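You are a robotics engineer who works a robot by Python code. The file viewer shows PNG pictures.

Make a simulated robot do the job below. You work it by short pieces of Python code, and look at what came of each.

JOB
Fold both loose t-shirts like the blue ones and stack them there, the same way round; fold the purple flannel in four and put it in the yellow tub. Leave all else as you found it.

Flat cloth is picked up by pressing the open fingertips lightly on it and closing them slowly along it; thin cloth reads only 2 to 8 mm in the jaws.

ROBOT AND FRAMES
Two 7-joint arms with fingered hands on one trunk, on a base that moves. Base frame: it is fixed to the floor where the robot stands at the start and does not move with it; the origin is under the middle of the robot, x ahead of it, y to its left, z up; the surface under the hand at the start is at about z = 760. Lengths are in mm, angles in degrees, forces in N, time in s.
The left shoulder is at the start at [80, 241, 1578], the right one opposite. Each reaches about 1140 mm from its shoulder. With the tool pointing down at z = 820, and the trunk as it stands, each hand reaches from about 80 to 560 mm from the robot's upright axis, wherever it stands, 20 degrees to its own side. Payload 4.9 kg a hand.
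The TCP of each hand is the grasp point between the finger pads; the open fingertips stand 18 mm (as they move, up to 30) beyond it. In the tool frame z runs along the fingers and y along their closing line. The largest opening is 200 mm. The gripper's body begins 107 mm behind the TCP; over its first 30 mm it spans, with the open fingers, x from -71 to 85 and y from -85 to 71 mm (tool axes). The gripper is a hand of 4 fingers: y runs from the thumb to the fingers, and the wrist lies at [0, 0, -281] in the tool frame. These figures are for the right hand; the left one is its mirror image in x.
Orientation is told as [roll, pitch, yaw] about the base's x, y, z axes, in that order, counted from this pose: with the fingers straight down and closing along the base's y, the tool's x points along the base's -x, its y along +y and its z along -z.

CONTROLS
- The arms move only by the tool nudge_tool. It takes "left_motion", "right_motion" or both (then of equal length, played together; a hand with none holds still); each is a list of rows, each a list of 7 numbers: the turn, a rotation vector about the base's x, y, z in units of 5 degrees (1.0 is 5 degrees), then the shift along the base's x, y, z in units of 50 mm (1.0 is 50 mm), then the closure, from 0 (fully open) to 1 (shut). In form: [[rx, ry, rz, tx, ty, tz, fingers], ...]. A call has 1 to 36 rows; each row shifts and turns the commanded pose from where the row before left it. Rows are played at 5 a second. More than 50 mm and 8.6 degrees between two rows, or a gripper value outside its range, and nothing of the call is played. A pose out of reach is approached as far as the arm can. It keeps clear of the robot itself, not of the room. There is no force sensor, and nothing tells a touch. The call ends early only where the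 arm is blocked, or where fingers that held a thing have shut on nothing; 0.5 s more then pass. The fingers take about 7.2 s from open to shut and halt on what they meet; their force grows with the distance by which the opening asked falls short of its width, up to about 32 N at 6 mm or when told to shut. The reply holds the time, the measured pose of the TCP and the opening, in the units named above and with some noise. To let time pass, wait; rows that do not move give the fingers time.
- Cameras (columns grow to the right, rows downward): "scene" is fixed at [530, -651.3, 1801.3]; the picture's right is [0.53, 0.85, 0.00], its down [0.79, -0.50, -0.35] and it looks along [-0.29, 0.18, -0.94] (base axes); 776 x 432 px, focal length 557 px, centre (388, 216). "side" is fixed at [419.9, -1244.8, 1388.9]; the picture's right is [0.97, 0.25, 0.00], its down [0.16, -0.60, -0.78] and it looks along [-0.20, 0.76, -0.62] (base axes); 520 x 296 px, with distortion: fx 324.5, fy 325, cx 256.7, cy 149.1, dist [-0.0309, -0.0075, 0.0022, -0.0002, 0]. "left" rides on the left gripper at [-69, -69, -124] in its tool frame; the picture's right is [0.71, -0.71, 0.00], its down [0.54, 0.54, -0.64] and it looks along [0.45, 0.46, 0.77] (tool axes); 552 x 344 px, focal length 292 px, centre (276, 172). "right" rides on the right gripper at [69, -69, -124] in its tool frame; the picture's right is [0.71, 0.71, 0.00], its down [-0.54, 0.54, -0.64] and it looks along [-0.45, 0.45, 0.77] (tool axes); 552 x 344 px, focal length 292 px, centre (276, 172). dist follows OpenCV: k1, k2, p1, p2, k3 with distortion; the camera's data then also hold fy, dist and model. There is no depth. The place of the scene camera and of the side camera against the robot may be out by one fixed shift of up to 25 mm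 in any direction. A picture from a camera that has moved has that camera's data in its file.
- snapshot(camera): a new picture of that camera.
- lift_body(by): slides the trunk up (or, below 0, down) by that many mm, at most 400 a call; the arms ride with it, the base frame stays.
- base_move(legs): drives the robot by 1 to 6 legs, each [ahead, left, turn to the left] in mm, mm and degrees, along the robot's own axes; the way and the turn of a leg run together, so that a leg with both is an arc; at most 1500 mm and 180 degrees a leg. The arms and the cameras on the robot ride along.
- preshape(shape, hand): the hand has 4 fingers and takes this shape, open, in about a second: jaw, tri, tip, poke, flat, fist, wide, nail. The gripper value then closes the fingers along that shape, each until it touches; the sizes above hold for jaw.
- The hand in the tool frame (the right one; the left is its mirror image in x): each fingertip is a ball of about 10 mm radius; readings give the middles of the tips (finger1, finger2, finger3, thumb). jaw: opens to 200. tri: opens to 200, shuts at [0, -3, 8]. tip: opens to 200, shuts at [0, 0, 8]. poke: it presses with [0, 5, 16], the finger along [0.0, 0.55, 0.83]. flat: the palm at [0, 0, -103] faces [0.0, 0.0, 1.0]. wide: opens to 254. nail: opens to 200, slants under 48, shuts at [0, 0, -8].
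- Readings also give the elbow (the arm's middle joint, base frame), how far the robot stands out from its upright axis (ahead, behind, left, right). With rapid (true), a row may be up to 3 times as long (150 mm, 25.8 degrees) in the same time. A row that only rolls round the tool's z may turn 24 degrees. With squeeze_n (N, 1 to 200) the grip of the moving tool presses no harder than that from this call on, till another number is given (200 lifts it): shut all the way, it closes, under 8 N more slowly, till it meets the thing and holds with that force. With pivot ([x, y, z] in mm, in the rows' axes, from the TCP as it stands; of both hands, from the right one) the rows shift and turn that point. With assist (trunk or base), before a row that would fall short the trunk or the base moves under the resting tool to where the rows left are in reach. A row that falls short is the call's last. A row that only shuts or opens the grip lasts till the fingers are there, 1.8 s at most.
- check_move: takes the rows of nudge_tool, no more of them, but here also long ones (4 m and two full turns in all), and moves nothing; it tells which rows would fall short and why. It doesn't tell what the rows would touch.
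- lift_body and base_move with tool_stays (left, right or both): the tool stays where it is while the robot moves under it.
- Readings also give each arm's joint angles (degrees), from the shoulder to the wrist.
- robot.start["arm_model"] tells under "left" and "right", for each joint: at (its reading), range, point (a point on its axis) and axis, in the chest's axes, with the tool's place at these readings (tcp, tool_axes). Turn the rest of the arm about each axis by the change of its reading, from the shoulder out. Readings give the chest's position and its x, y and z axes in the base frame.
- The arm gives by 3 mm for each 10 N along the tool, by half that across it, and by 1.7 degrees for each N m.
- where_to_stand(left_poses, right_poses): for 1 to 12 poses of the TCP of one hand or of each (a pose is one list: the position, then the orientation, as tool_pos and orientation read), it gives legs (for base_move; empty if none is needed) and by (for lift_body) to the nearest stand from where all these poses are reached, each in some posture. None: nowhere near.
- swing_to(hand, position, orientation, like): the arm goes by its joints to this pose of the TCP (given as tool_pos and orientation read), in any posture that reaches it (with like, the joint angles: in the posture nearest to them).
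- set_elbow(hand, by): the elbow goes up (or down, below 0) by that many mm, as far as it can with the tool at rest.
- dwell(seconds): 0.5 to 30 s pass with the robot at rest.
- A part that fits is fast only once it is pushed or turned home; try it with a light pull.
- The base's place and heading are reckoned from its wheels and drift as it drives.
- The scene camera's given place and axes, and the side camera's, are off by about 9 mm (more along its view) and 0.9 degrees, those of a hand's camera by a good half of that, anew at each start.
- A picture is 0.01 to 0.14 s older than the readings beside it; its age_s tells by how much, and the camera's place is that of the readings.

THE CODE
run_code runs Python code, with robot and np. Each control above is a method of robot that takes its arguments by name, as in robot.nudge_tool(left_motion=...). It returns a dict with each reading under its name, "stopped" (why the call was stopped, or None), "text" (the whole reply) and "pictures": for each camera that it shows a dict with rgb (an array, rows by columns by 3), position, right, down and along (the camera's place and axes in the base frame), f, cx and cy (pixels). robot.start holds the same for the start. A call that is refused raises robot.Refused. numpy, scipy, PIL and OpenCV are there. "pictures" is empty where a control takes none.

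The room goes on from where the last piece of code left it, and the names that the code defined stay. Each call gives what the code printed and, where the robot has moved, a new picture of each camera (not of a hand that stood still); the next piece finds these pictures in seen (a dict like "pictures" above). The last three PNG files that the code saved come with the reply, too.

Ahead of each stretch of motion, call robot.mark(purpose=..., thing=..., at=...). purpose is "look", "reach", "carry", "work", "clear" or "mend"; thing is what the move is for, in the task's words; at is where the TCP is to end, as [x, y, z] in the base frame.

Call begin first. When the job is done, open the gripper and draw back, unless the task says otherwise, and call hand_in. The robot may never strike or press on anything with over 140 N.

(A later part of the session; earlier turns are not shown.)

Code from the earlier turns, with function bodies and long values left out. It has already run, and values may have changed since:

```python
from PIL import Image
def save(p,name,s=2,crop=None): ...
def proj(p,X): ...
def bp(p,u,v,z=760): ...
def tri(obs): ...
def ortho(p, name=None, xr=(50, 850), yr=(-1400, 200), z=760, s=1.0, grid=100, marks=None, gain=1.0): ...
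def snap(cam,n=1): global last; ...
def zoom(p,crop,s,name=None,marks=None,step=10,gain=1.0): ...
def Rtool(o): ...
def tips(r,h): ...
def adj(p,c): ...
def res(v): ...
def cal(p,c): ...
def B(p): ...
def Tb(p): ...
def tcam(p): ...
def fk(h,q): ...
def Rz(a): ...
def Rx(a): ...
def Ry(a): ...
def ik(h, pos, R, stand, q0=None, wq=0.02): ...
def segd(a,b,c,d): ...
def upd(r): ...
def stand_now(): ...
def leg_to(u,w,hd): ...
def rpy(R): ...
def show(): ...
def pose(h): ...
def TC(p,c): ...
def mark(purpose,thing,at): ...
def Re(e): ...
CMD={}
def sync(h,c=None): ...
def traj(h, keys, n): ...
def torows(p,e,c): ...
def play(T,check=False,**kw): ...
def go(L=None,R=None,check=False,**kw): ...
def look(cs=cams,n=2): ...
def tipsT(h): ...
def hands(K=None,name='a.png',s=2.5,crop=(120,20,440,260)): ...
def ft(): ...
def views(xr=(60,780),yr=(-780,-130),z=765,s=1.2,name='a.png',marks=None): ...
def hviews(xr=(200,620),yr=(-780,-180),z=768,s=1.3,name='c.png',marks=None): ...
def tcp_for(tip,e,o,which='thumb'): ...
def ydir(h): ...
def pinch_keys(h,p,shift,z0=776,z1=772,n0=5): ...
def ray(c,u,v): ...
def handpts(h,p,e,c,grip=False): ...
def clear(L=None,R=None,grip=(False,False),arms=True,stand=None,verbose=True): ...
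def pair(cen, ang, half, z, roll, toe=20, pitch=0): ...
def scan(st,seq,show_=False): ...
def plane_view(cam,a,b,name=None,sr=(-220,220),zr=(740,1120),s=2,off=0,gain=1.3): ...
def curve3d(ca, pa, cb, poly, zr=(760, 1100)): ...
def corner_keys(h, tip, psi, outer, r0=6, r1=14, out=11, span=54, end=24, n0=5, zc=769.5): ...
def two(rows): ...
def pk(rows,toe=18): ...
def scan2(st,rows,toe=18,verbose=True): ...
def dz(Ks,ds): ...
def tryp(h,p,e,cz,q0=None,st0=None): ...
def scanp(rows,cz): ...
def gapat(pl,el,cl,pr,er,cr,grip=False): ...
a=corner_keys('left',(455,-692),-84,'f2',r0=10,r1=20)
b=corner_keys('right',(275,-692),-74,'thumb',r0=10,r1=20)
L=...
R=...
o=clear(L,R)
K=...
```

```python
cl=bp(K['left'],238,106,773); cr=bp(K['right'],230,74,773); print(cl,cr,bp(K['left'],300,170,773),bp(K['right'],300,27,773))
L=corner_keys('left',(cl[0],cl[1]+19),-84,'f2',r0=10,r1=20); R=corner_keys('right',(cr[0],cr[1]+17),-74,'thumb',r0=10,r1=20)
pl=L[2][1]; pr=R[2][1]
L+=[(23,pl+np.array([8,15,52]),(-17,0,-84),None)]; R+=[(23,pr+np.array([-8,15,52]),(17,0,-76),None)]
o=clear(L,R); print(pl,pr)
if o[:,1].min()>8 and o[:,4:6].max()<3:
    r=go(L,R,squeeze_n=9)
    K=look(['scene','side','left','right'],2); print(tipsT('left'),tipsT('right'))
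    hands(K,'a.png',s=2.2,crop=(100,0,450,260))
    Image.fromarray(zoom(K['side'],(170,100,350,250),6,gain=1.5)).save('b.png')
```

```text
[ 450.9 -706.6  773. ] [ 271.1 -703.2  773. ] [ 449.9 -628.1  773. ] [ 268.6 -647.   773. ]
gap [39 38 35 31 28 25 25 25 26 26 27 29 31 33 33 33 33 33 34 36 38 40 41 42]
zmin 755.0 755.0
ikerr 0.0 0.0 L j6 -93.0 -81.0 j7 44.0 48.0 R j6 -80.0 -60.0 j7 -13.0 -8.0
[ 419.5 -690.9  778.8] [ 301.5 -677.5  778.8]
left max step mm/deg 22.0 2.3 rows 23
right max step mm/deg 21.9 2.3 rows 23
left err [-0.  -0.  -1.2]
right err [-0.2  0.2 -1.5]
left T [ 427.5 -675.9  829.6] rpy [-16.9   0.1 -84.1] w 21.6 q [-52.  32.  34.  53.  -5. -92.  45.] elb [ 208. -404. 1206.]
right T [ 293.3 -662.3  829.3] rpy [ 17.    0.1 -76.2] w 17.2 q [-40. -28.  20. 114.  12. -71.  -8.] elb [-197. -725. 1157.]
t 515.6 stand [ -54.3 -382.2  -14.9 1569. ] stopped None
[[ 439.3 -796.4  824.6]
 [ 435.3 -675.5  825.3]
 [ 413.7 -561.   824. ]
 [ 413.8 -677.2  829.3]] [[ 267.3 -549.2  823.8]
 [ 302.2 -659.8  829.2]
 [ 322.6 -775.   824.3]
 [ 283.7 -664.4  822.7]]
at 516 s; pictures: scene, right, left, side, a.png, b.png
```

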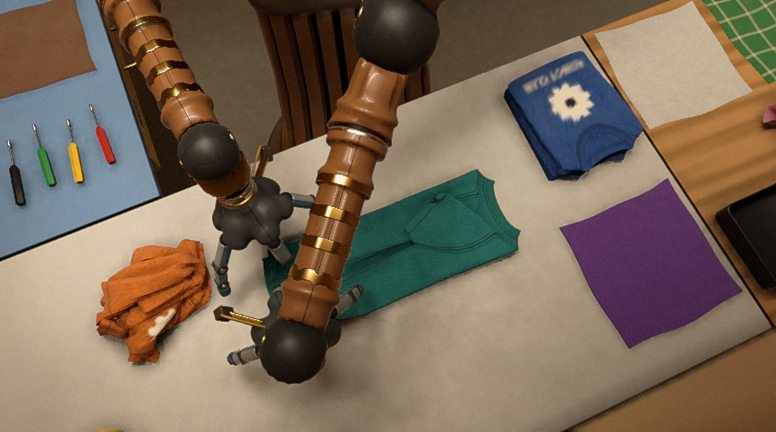

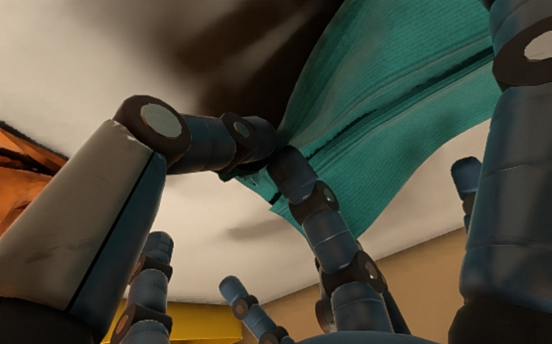

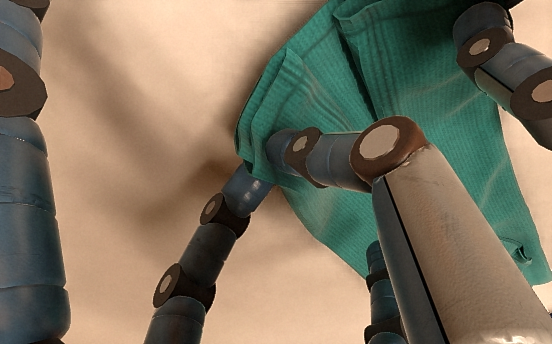

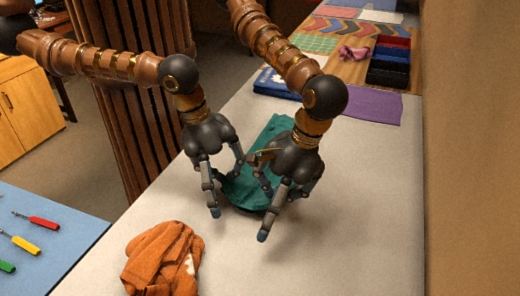

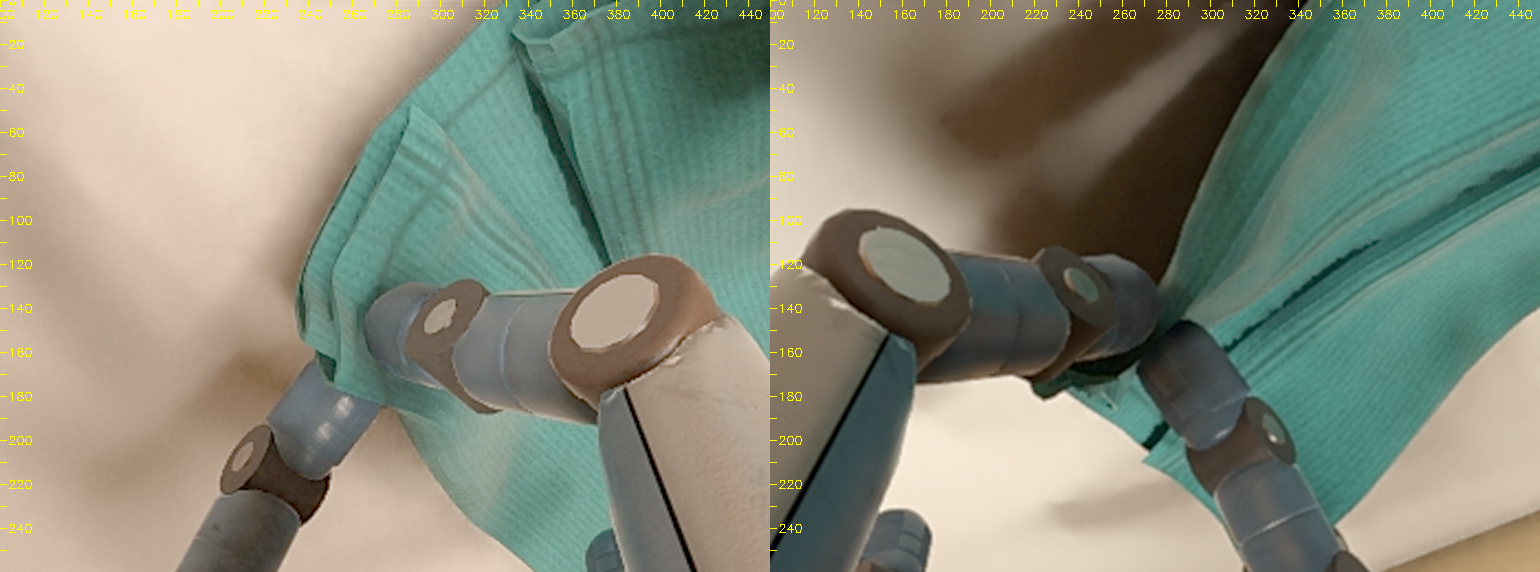

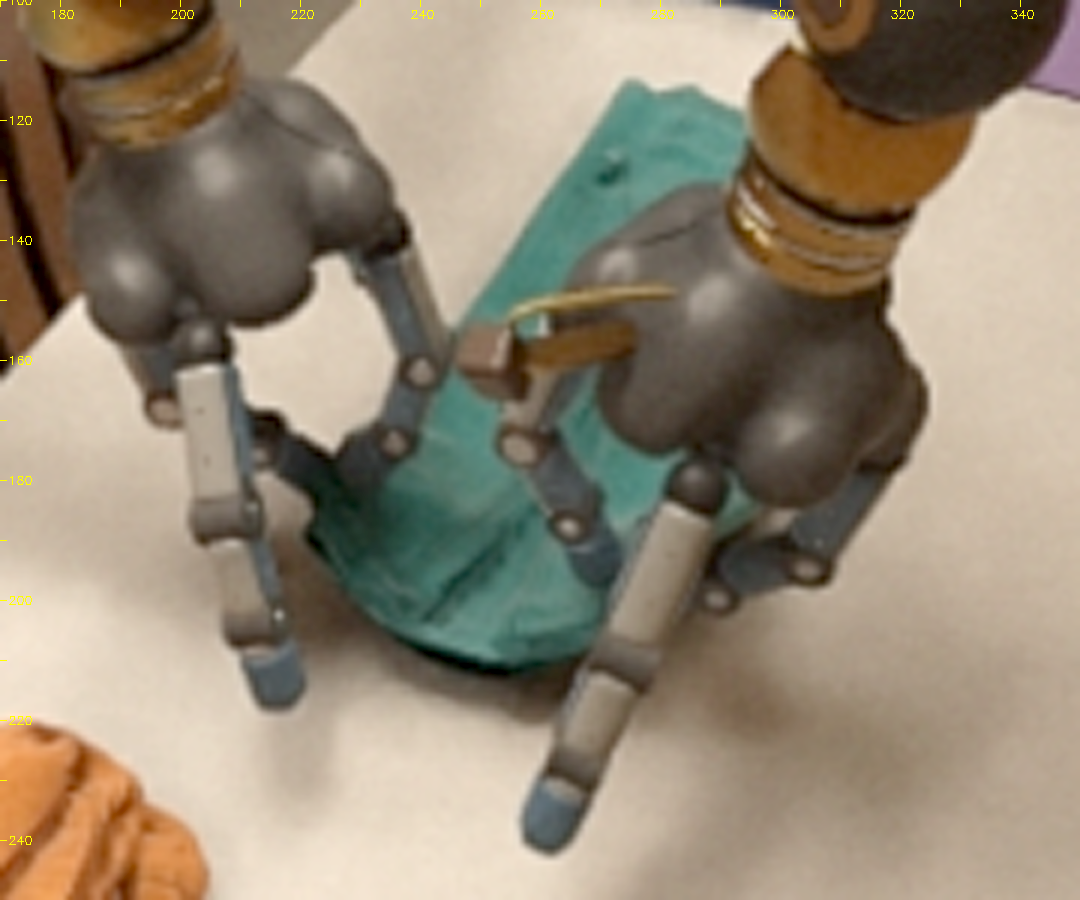

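```python
L=[(5,(441,-610,868),(-14,0,-83),None),(13,(443,-440,885),(-12,0,-80),None),(20,(443,-300,848),(-12,2,-78),None),(25,(443,-254,816),(-12,4,-78),None)]
R=[(5,(285,-603,868),(14,0,-82),None),(13,(283,-440,885),(12,0,-94),None),(20,(283,-303,848),(12,2,-101),None),(25,(283,-258,816),(12,4,-102),None)]
o=clear(L,R,grip=(True,True))
if o[:,1].min()>8 and o[:,4:6].max()<3:
    mark('work','green t-shirt',(363,-256,816))
    r=go(L,R)
    K=look(['scene','side','left','right'],3)
    Image.fromarray(np.hstack([ortho(K['scene'],None,xr=(160,600),yr=(-600,-100),z=785,s=1.6,grid=50,gain=1.3),ortho(K['side'],None,xr=(160,600),yr=(-600,-100),z=785,s=1.6,grid=50,gain=1.3)])).save('c.png')
    hands(K,'a.png',s=1.45,crop=(0,0,552,344))
```

```text
gap [ 42  43  46  50  53  54  53  53  53  52  47  41  36  31  25  19  13   7   1  -4  -8 -12 -14 -16 -19 -19]
zmin 790.0 790.0
ikerr 0.0 0.0 L j6 -110.0 -93.0 j7 30.0 45.0 R j6 -91.0 -70.0 j7 -7.0 68.0
at 516 s; pictures: none, as the robot has not moved
```

```python
L1,R1=L[:2],R[:2]
o=clear(L1,R1,grip=(True,True))
if o[:,1].min()>8 and o[:,4:6].max()<3:
    mark('work','green t-shirt',(363,-256,816))
    r=go(L1,R1)
    r=upd(robot.lift_body(by=130,tool_stays='both')); sync('left'); sync('right'); show()
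    L=[(7,(443,-300,848),(-12,2,-78),None),(12,(443,-254,816),(-12,4,-78),None)]
    R=[(7,(283,-303,848),(12,2,-101),None),(12,(283,-258,816),(12,4,-102),None)]
    o=clear(L,R,grip=(True,True))
    if o[:,1].min()>5 and o[:,4:6].max()<3:
        r=go(L,R)
    K=look(['scene','side','left','right'],3)
    Image.fromarray(np.hstack([ortho(K['scene'],None,xr=(160,600),yr=(-600,-100),z=785,s=1.6,grid=50,gain=1.3),ortho(K['side'],None,xr=(160,600),yr=(-600,-100),z=785,s=1.6,grid=50,gain=1.3)])).save('c.png')
    hands(K,'a.png',s=1.45,crop=(0,0,552,344))
```

```text
gap [42 43 46 50 53 54 53 53 53 48 42 36 32 31]
zmin 808.0 808.0
ikerr 0.0 0.0 L j6 -110.0 -93.0 j7 41.0 45.0 R j6 -91.0 -70.0 j7 -7.0 38.0
left max step mm/deg 28.6 0.8 rows 13
right max step mm/deg 27.5 2.0 rows 13
left err [-0.2  0.4 -0.3]
right err [ 0.6  0.7 -0.4]
left T [ 442.8 -439.6  884.7] rpy [-11.9   0.1 -80.3] w 21.6 q [ -52.    6.   37.   96.    4. -110.   41.] elb [ 137. -233. 1127.]
right T [ 283.6 -439.3  884.6] rpy [ 11.6  -0.1 -94.2] w 17.2 q [-42. -16.  -7. 116.  -9. -91.  37.] elb [-117. -669. 1127.]
t 519.2 stand [ -54.3 -382.2  -14.9 1568.2] stopped None
left T [ 442.8 -440.1  884.1] rpy [-11.7   0.  -79.9] w 21.6 q [-53.   8.  41.  76.   2. -91.  37.] elb [ 143. -243. 1260.]
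right T [ 283.2 -439.6  884.3] rpy [ 11.6  -0.1 -94.1] w 17.2 q [-42. -15.  -7.  97.  -9. -73.  40.] elb [-109. -666. 1256.]
t 522.0 stand [ -54.3 -382.2  -14.9 1698.6] stopped None
gap [35 34 31 26 21 16 12 10 10 11 12 14 15]
zmin 790.0 790.0
ikerr 0.0 0.0 L j6 -91.0 -85.0 j7 24.0 38.0 R j6 -73.0 -64.0 j7 41.0 74.0
left max step mm/deg 27.7 0.5 rows 12
right max step mm/deg 27.1 1.4 rows 12
left err [0.2 0.5 0.3]
right err [-0.3 -0.4  0.4]
left T [ 443.2 -253.5  816.3] rpy [-12.1   3.9 -78.2] w 21.6 q [-42.   1.  46.  72.   0. -86.  24.] elb [ 129. -186. 1252.]
right T [ 282.7 -258.4  816.4] rpy [  12.     4.  -102.1] w 17.2 q [-49.   4. -23.  69.  -9. -64.  72.] elb [   6. -586. 1255.]
t 525.6 stand [ -54.3 -382.2  -14.9 1698.6] stopped None
at 526 s; pictures: scene, right, left, side, c.png, a.png
```

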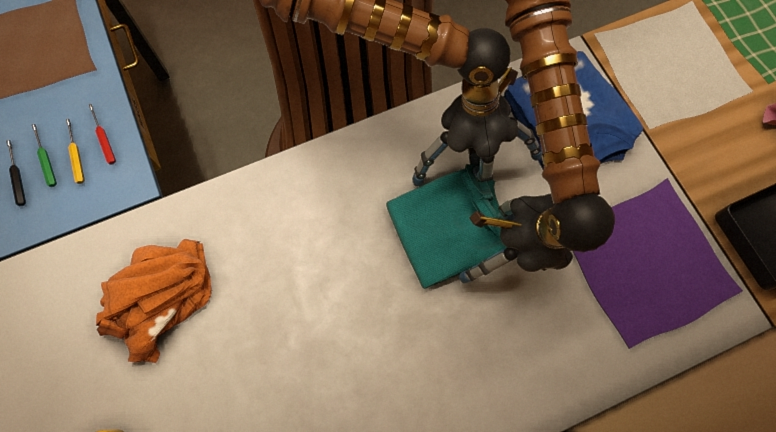

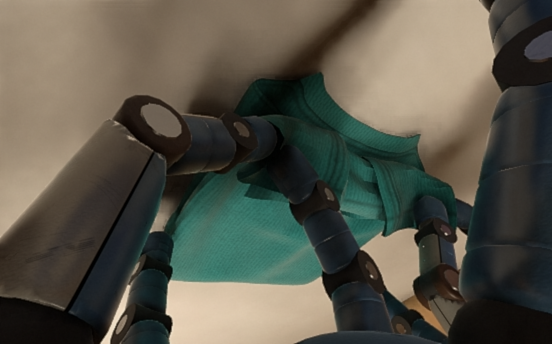

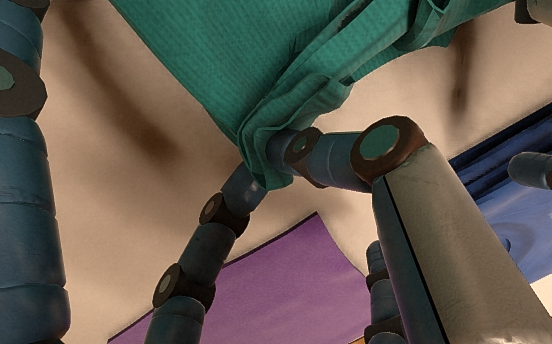

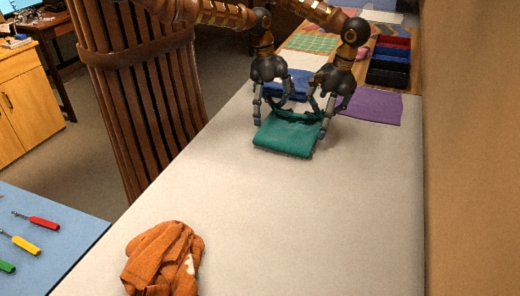

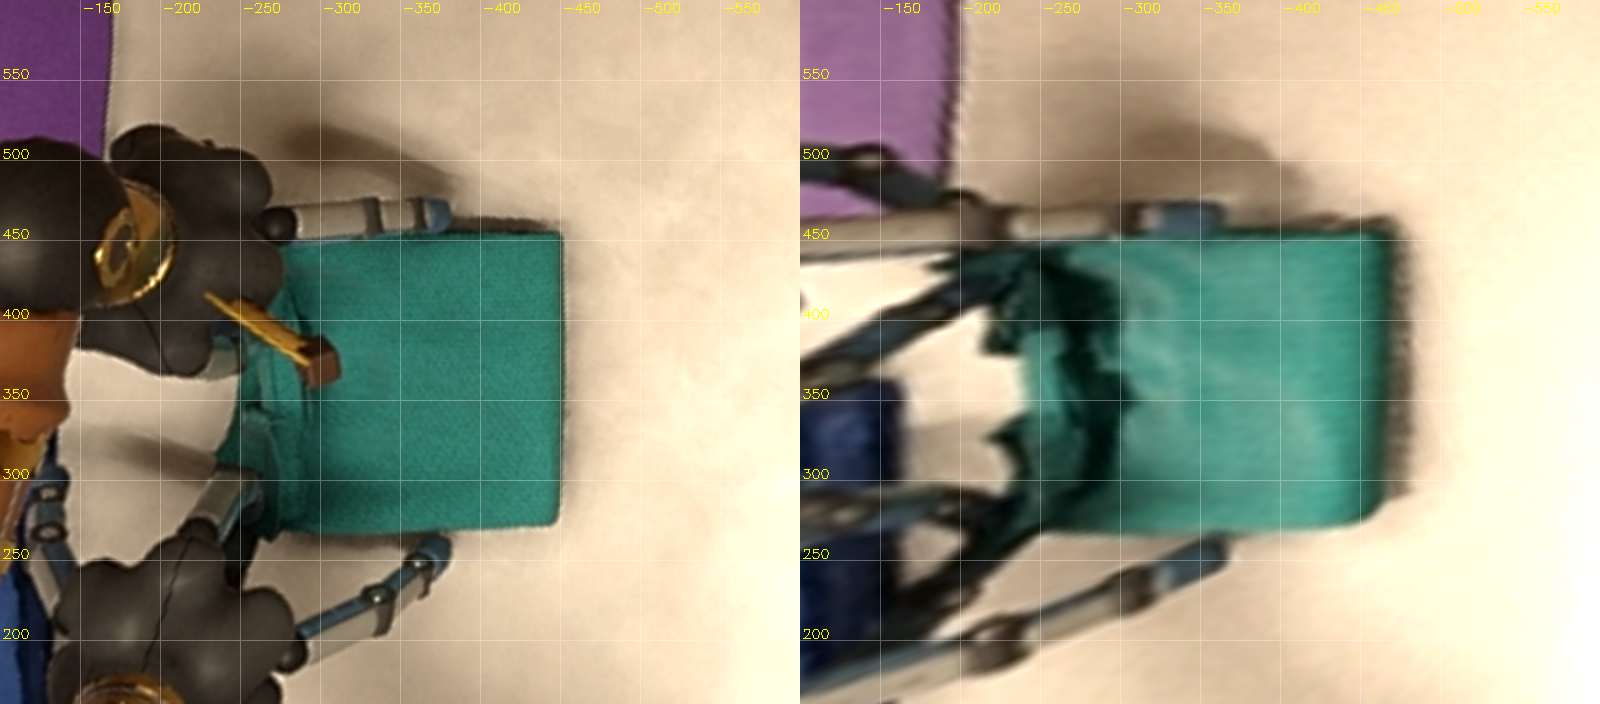

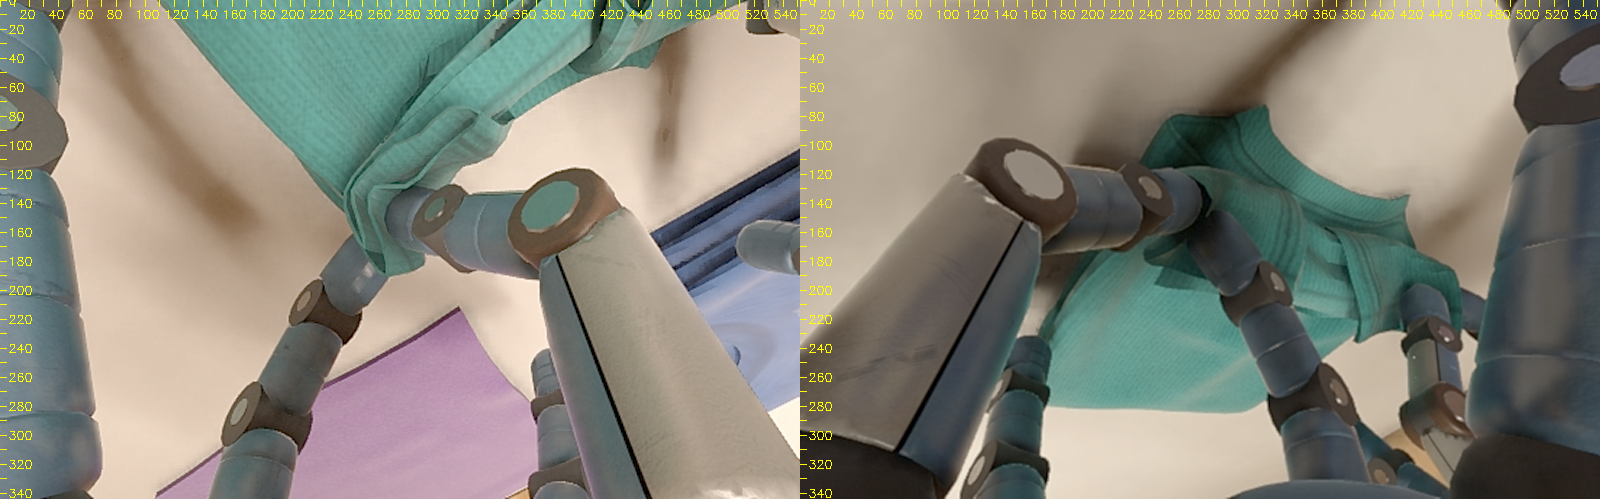

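```python
L=[(4,(444,-274,815),None,None),(10,(446,-272,816),None,0.82),(14,(456,-258,872),(-13,3,-78),0.80)]
R=[(4,(282,-280,815),None,None),(10,(280,-278,816),None,0.82),(14,(272,-266,872),(12,3,-100),0.80)]
o=clear(L,R)
if o[:,1].min()>3 and o[:,4:6].max()<3:
    mark('clear','green t-shirt',(364,-262,872))
    r=go(L,R)
    K=look(['scene','side','left','right'],3)
    Image.fromarray(np.hstack([ortho(K['scene'],None,xr=(160,600),yr=(-600,-100),z=785,s=1.6,grid=50,gain=1.3),ortho(K['side'],None,xr=(160,600),yr=(-600,-100),z=785,s=1.6,grid=50,gain=1.3)])).save('c.png')
    hands(K,'a.png',s=1.45,crop=(0,0,552,344))
```

```text
gap [15 16 18 20 21 22 22 22 22 22 22 20 10  0 -5]
zmin 790.0 790.0
ikerr 0.0 0.0 L j6 -94.0 -85.0 j7 24.0 26.0 R j6 -74.0 -64.0 j7 69.0 74.0
at 526 s; pictures: none, as the robot has not moved
```

```python
L=[(4,(444,-274,815),None,None),(10,(446,-272,816),None,0.82),(14,(456,-262,872),(-13,3,-78),0.80)]
R=[(4,(282,-280,815),None,None),(10,(280,-278,816),None,0.82),(14,(272,-274,870),(12,8,-100),0.80)]
o=clear(L,R)
if o[:,1].min()>3 and o[:,4:6].max()<3:
    mark('clear','green t-shirt',(364,-268,872))
    r=go(L,R)
    K=look(['scene','side','left','right'],3)
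    Image.fromarray(np.hstack([ortho(K['scene'],None,xr=(160,600),yr=(-600,-100),z=785,s=1.6,grid=50,gain=1.3),ortho(K['side'],None,xr=(160,600),yr=(-600,-100),z=785,s=1.6,grid=50,gain=1.3)])).save('c.png')
    hands(K,'a.png',s=1.45,crop=(0,0,552,344))
```

```text
gap [15 16 18 20 21 22 22 22 22 22 22 22 21 20 20]
zmin 790.0 790.0
ikerr 0.0 0.0 L j6 -94.0 -85.0 j7 24.0 26.0 R j6 -68.0 -64.0 j7 66.0 74.0
left max step mm/deg 19.8 0.5 rows 14
right max step mm/deg 18.8 1.5 rows 14
left err [ 0.3  1.2 -0.1]
right err [-0.6 -1.2  0.4]
left T [ 456.3 -260.8  871.9] rpy [-12.9   2.9 -78.3] w 38.4 q [-42.   1.  44.  80.   2. -94.  24.] elb [ 127. -184. 1252.]
right T [ 271.4 -275.2  870.4] rpy [  12.2    8.1 -100.2] w 38.8 q [-46.  -4. -20.  85.  -9. -68.  64.] elb [ -45. -622. 1250.]
t 529.5 stand [ -54.3 -382.2  -14.9 1698.6] stopped None
at 529 s; pictures: scene, right, left, side, c.png, a.png
```

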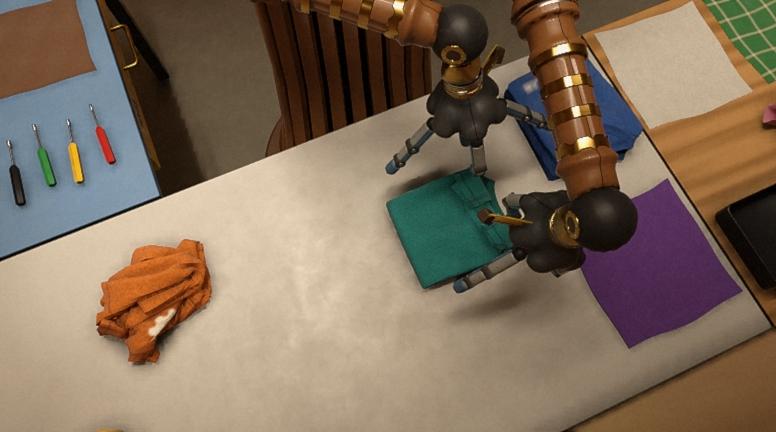

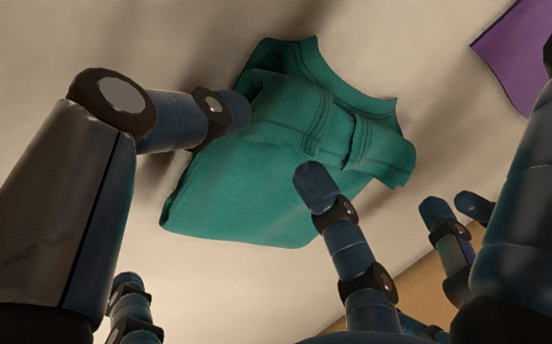

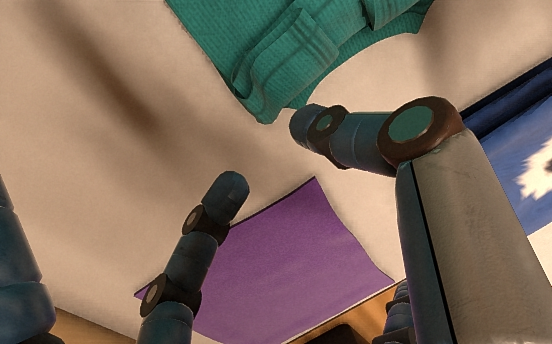

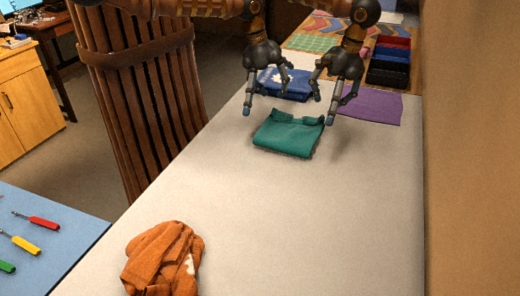

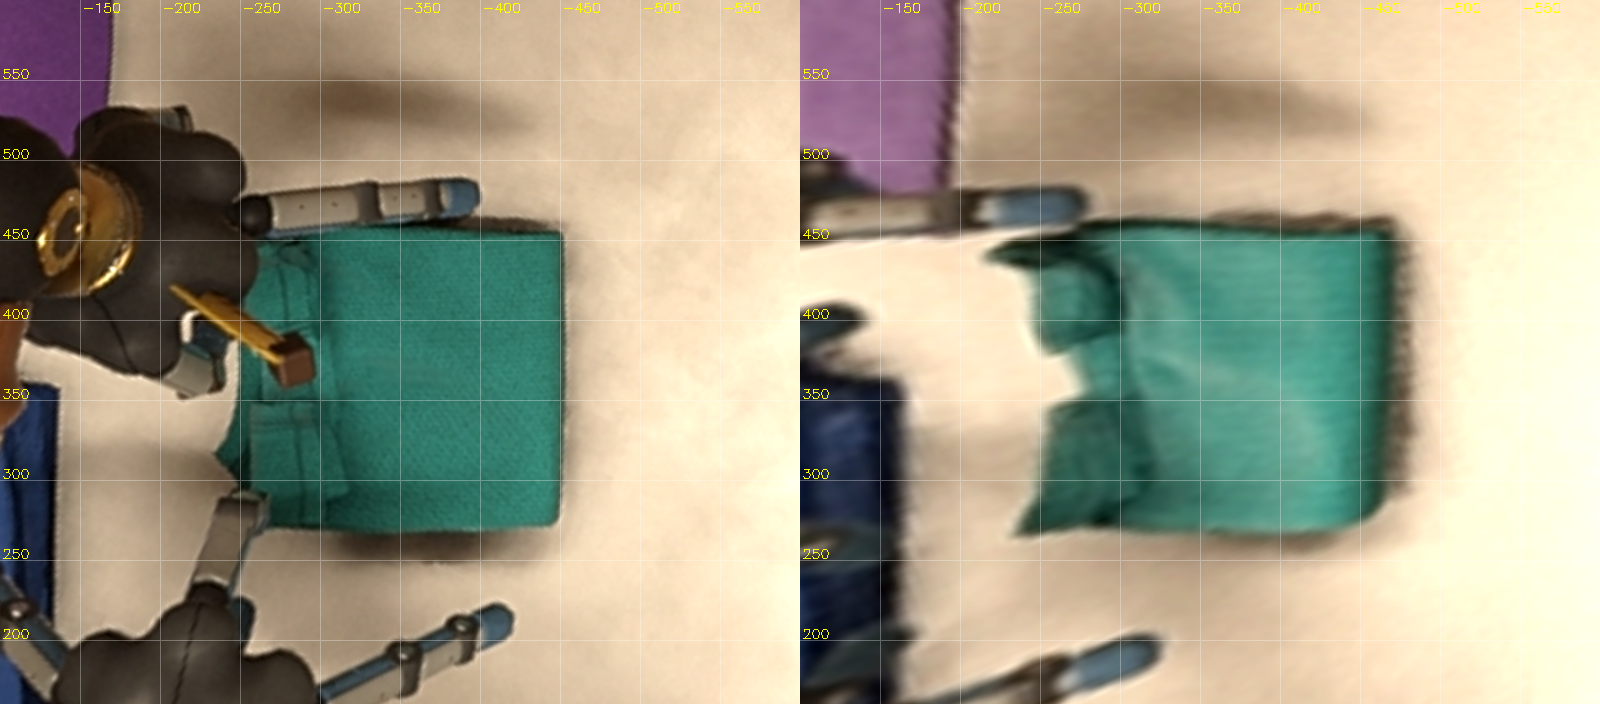

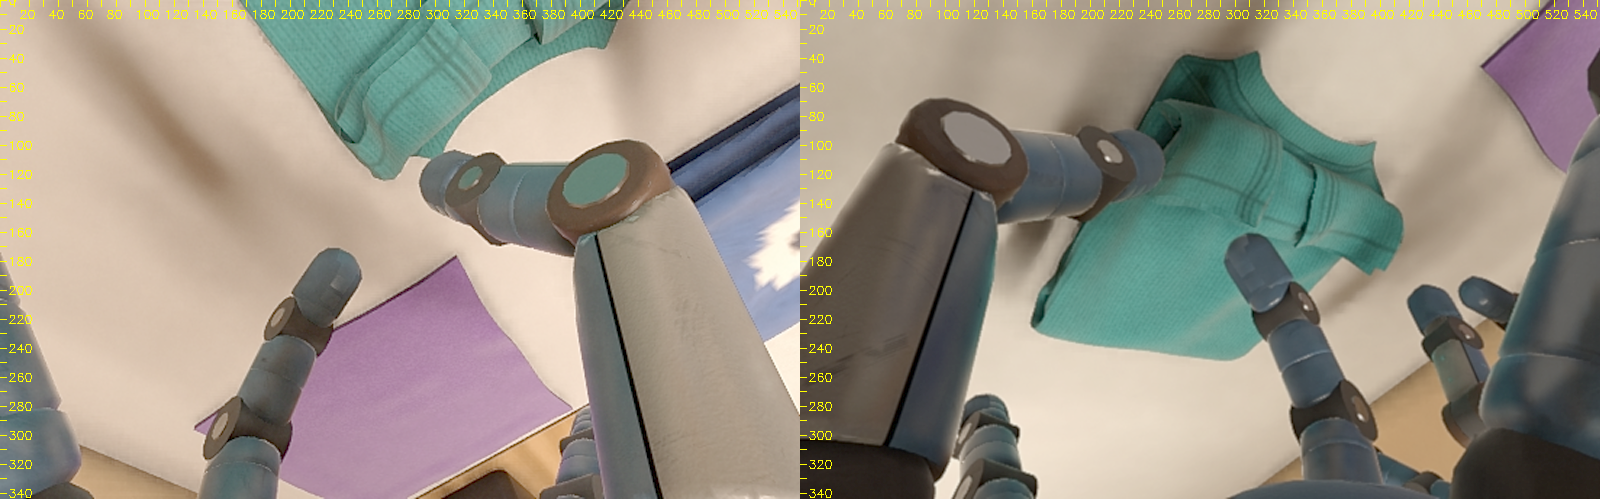

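```python
L=[(4,(458,-300,885),(-16,2,-86),None),(12,(450,-434,858),(-24,0,-108),0.8)]
R=[(4,(270,-315,885),(16,6,-92),None),(12,(279,-432,858),(24,0,-72),0.8)]
o=clear(L,R)
if o[:,1].min()>3 and o[:,4:6].max()<3:
    mark('reach','green t-shirt',(364,-430,783))
    r=go(L,R)
    K=look(['scene','side','left','right'],3)
    Image.fromarray(np.hstack([ortho(K['scene'],None,xr=(160,600),yr=(-600,-100),z=785,s=1.6,grid=50,gain=1.3),ortho(K['side'],None,xr=(160,600),yr=(-600,-100),z=785,s=1.6,grid=50,gain=1.3)])).save('c.png')
    hands(K,'a.png',s=2.2,crop=(100,0,450,260))
```

```text
gap [20 21 24 28 34 41 51 62 64 65 65 66 66]
zmin 826.0 826.0
ikerr 0.0 0.0 L j6 -98.0 -94.0 j7 5.0 24.0 R j6 -68.0 -52.0 j7 24.0 65.0
left max step mm/deg 23.2 3.9 rows 12
right max step mm/deg 20.1 3.6 rows 12
left err [-0.1 -0.2  0.4]
right err [-0.7 -0.7 -0.5]
left T [ 449.9 -434.2  858.4] rpy [ -24.     0.  -108.3] w 38.4 q [-40.  22.  39.  52. -12. -94.   5.] elb [ 217. -317. 1296.]
right T [ 278.3 -432.7  857.5] rpy [ 24.4   0.2 -72.2] w 38.8 q [-48. -21.  -3.  95. -11. -51.  23.] elb [-143. -702. 1267.]
t 533.1 stand [ -54.3 -382.2  -14.9 1698.6] stopped None
at 533 s; pictures: scene, right, left, side, c.png, a.png
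```

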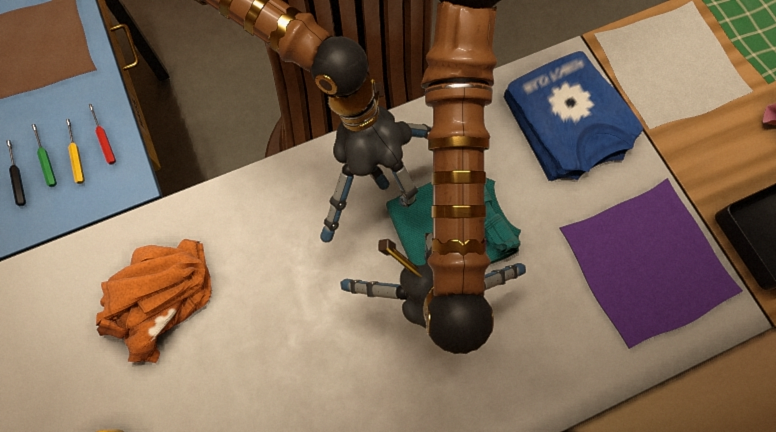

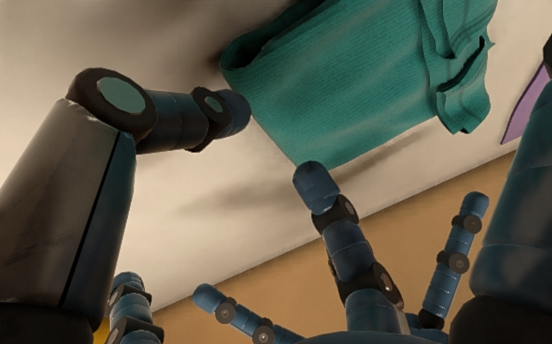

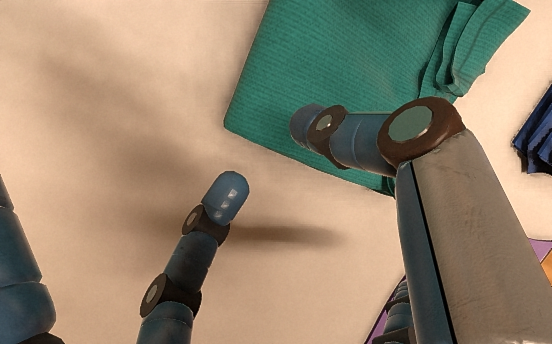

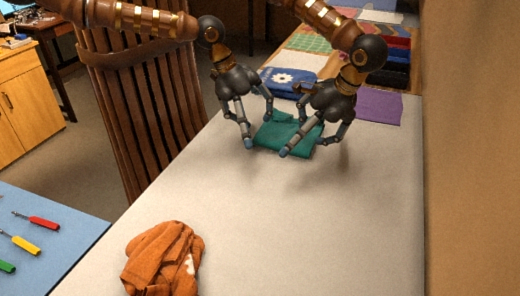

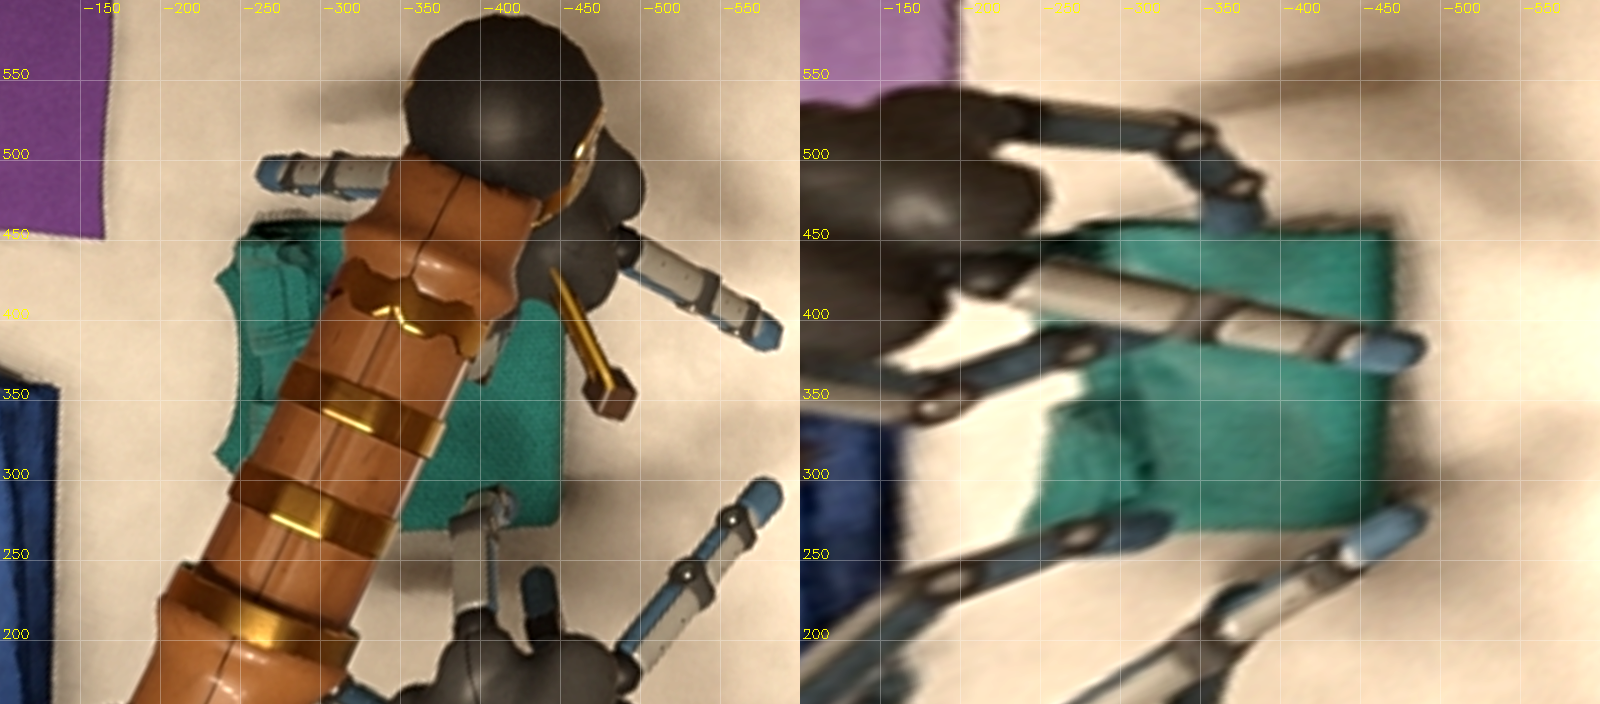

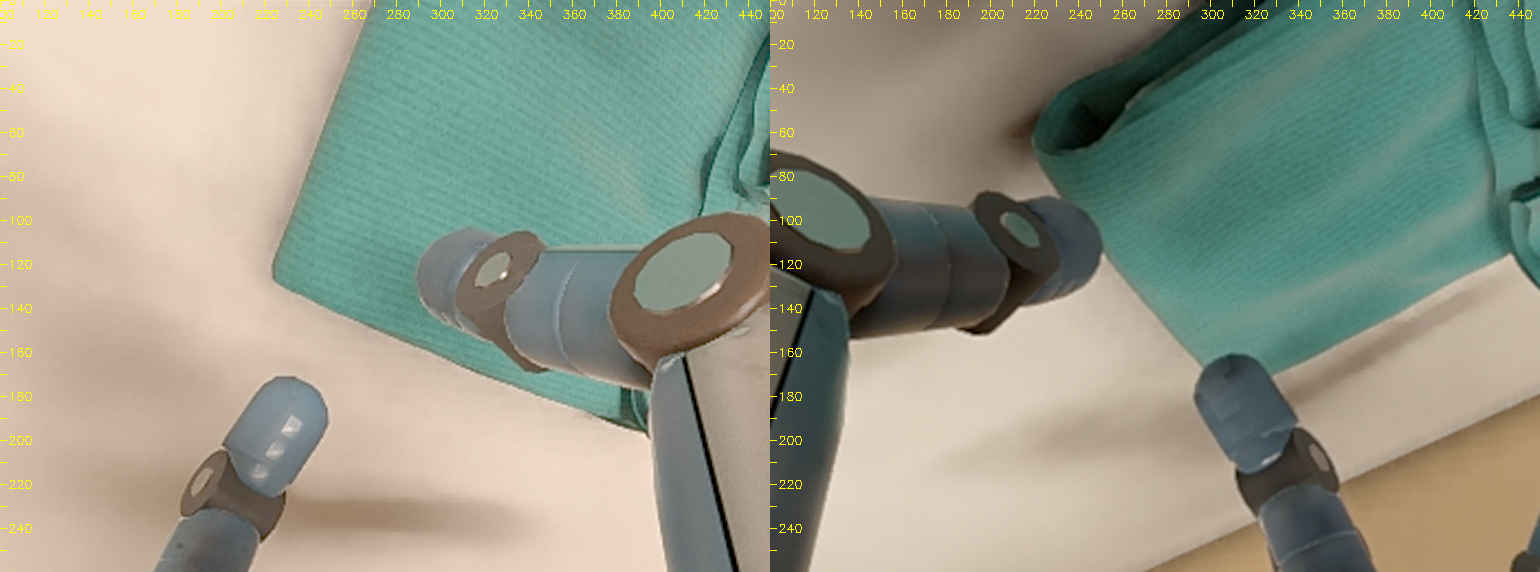

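```python
print(bp(K['left'],224,126,778),bp(K['left'],224,126,786),bp(K['left'],300,160,786))
print(tri([(K['right'],222,64),(K['scene'],386.5,204)]),bp(K['right'],220,62,778),bp(K['right'],240,55,776),bp(K['right'],240,69,792))
cL=np.array([453,-449.]); cR=np.array([271,-446.])
def fold_keys(cL,cR,n0=5):
    L=[(n0,(cL[0]-11,cL[1]+16,790),(-24,0,-108),0.8),(n0+5,(cL[0]-17,cL[1]+18,785),None,0.9),(n0+9,(cL[0]-22,cL[1]+20,783),None,1.0),(n0+13,None,None,1.0)]
    R=[(n0,(cR[0]+11,cR[1]+16,790),(24,0,-72),0.8),(n0+5,(cR[0]+17,cR[1]+18,785),None,0.9),(n0+9,(cR[0]+22,cR[1]+20,783),None,1.0),(n0+13,None,None,1.0)]
    return L,R
L,R=fold_keys(cL,cR); o=clear(L,R)
```

```text
[ 448.7 -446.8  778. ] [ 447.3 -448.4  786. ] [ 451.7 -380.4  786. ]
(array([ 272.7, -443.5,  774.9]), [2.6528498688246556, 2.65284986882467]) [ 269.3 -440.5  778. ] [ 274.2 -427.6  776. ] [ 271.1 -430.1  792. ]
gap [66 65 63 61 58 55 53 51 48 46 43 40 37 34 33 33 33 33 33]
zmin 757.0 757.0
ikerr 0.0 0.0 L j6 -94.0 -77.0 j7 5.0 5.0 R j6 -52.0 -42.0 j7 24.0 26.0
at 533 s; pictures: none, as the robot has not moved
```

```python
L,R=fold_keys(np.array([451,-448.]),np.array([271,-444.]))
L+=[(24,(430,-418,845),None,None)]; R+=[(24,(292,-414,845),None,None)]
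o=clear(L,R)
if o[:,1].min()>3 and o[:,4:6].max()<3:
    r=go(L,R,squeeze_n=10)
    K=look(['scene','side','left','right'],3); print(tipsT('left'),tipsT('right'))
    hands(K,'a.png',s=1.45,crop=(0,0,552,344))
    Image.fromarray(zoom(K['side'],(220,70,360,180),8,gain=1.5)).save('b.png')
```

```text
gap [66 65 63 59 56 53 51 48 46 44 41 38 35 32 31 31 31 31 31 31 32 32 33 33 33]
zmin 757.0 757.0
ikerr 0.0 0.0 L j6 -94.0 -78.0 j7 5.0 5.0 R j6 -52.0 -42.0 j7 24.0 27.0
left max step mm/deg 19.9 0.0 rows 24
right max step mm/deg 19.7 0.0 rows 24
left err [ 0.3 -0.5  0. ]
right err [-0.8 -0.6 -0.4]
left T [ 430.3 -418.5  845. ] rpy [ -24.     0.  -108.3] w 19.2 q [-41.  18.  38.  54. -10. -93.   5.] elb [ 200. -299. 1285.]
right T [ 291.2 -414.6  844.6] rpy [ 24.3   0.2 -72.2] w 19.6 q [-49. -18.  -3.  91. -11. -50.  25.] elb [-123. -689. 1261.]
t 538.5 stand [ -54.3 -382.2  -14.9 1698.8] stopped None
[[ 392.  -527.1  839.7]
 [ 437.4 -420.8  839. ]
 [ 464.9 -309.1  839.2]
 [ 418.3 -413.8  846. ]] [[ 258.6 -304.4  839.4]
 [ 300.3 -411.5  846.5]
 [ 329.  -523.9  838.6]
 [ 281.8 -417.6  836.3]]
at 539 s; pictures: scene, right, left, side, a.png, b.png
```

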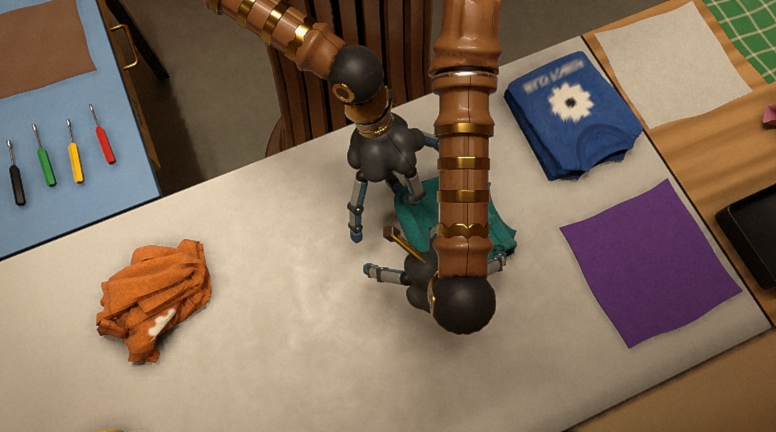

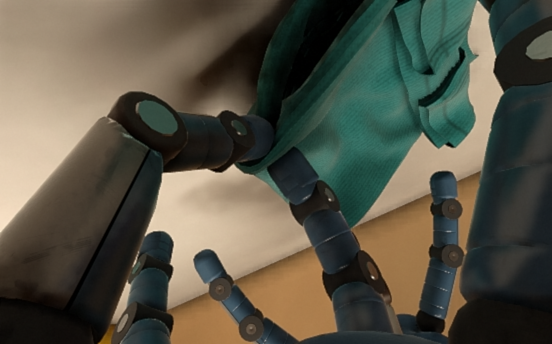

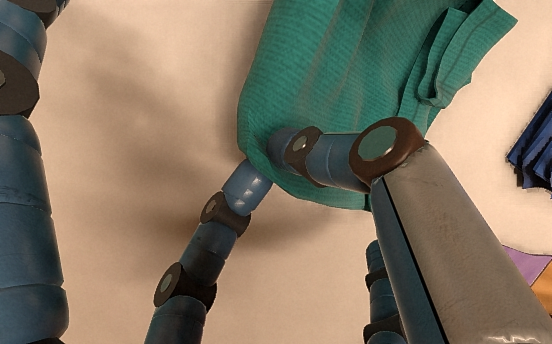

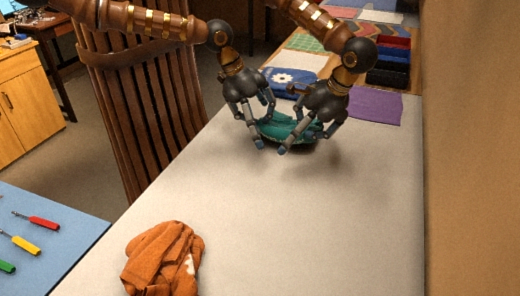

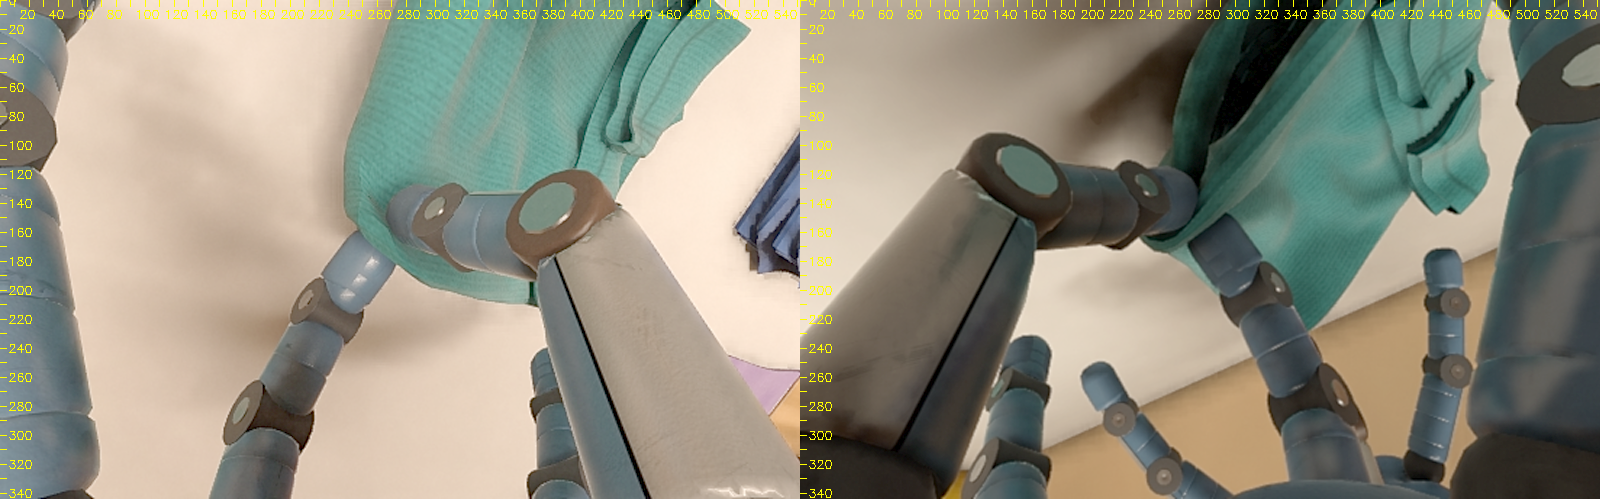

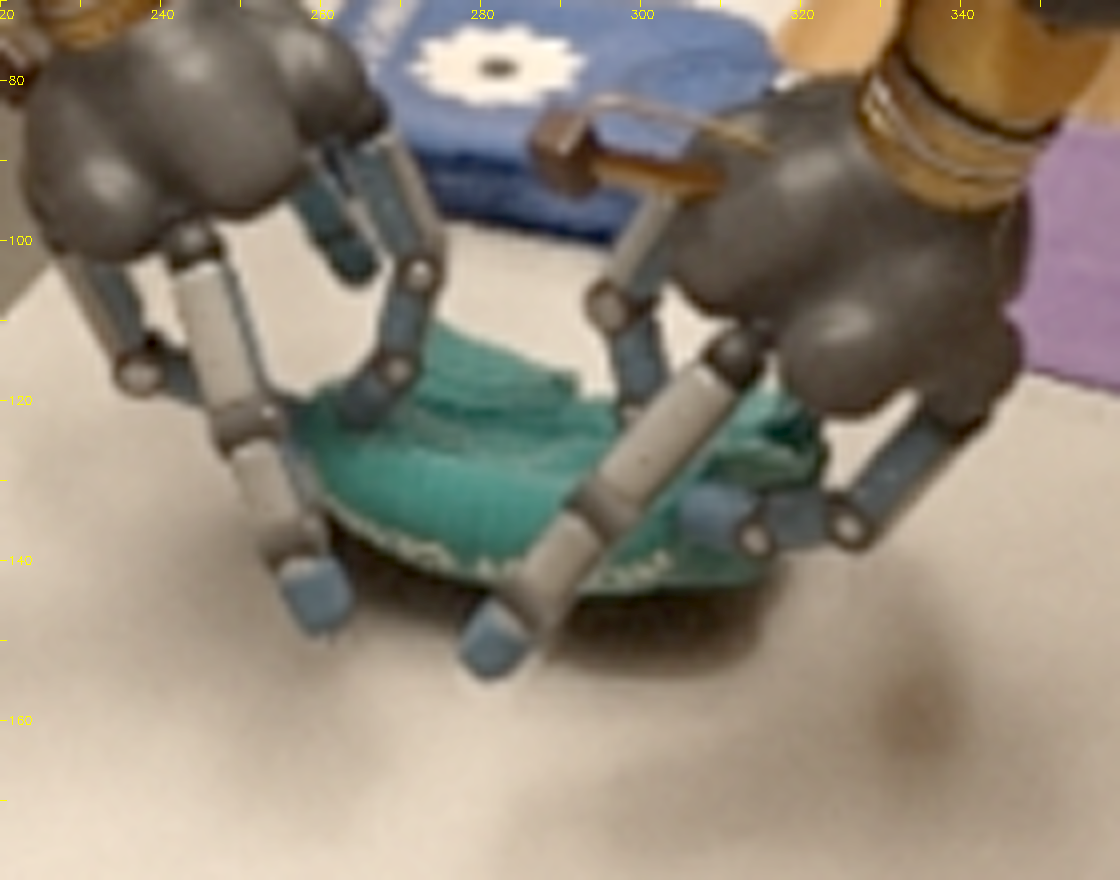

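```python
show(); print(CMD)
L,R=pk([(7,(361,-370),0,70,950,24,-4),(14,(361,-330),4,70,1062,24,-10)])
o=clear(L,R,grip=(True,True))
if o[:,1].min()>3 and o[:,4:6].max()<3:
    mark('carry','green t-shirt',(142,-13,822))
    r=go(L,R)
    K=look(['scene','side','left','right'],3)
    hands(K,'a.png',s=1.45,crop=(0,0,552,344))
    Image.fromarray(zoom(K['side'],(200,0,380,170),5.5,gain=1.6)).save('b.png')
```

```text
left T [ 430.3 -418.5  845. ] rpy [ -24.     0.  -108.3] w 19.2 q [-41.  18.  38.  54. -10. -93.   5.] elb [ 200. -299. 1285.]
right T [ 291.2 -414.6  844.6] rpy [ 24.3   0.2 -72.2] w 19.6 q [-49. -18.  -3.  91. -11. -50.  25.] elb [-123. -689. 1261.]
t 538.5 stand [ -54.3 -382.2  -14.9 1698.8] stopped None
{'left': {'p': array([ 430., -418.,  845.]), 'e': array([ -24.,    0., -108.]), 'c': 1.0}, 'right': {'p': array([ 292., -414.,  845.]), 'e': array([ 24.,   0., -72.]), 'c': 1.0}}
gap [37 37 37 37 38 38 38 29 38 38 39 39 39 39 39]
zmin 822.0 822.0
ikerr 0.5 0.0 L j6 -114.0 -94.0 j7 2.0 32.0 R j6 -87.0 -51.0 j7 26.0 30.0
left max step mm/deg 22.9 1.4 rows 14
right max step mm/deg 22.3 1.4 rows 14
left err [ 0.3 -0.4  0.4]
right err [-0.7 -0.9 -0.2]
left T [ 431.2 -325.5 1062.4] rpy [ -23.8   -9.9 -104.3] w 18.8 q [-57.  64. 119. 100. -71. -91. -54.] elb [ 239. -533. 1484.]
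right T [ 290.5 -335.8 1061.8] rpy [ 24.2  -9.6 -68.1] w 16.4 q [-51. -12. -15. 116. -23. -87.  25.] elb [ -93. -661. 1253.]
t 544.6 stand [ -54.3 -382.2  -14.9 1698.5] stopped None
at 546 s; pictures: scene, right, left, side, a.png, b.png
```

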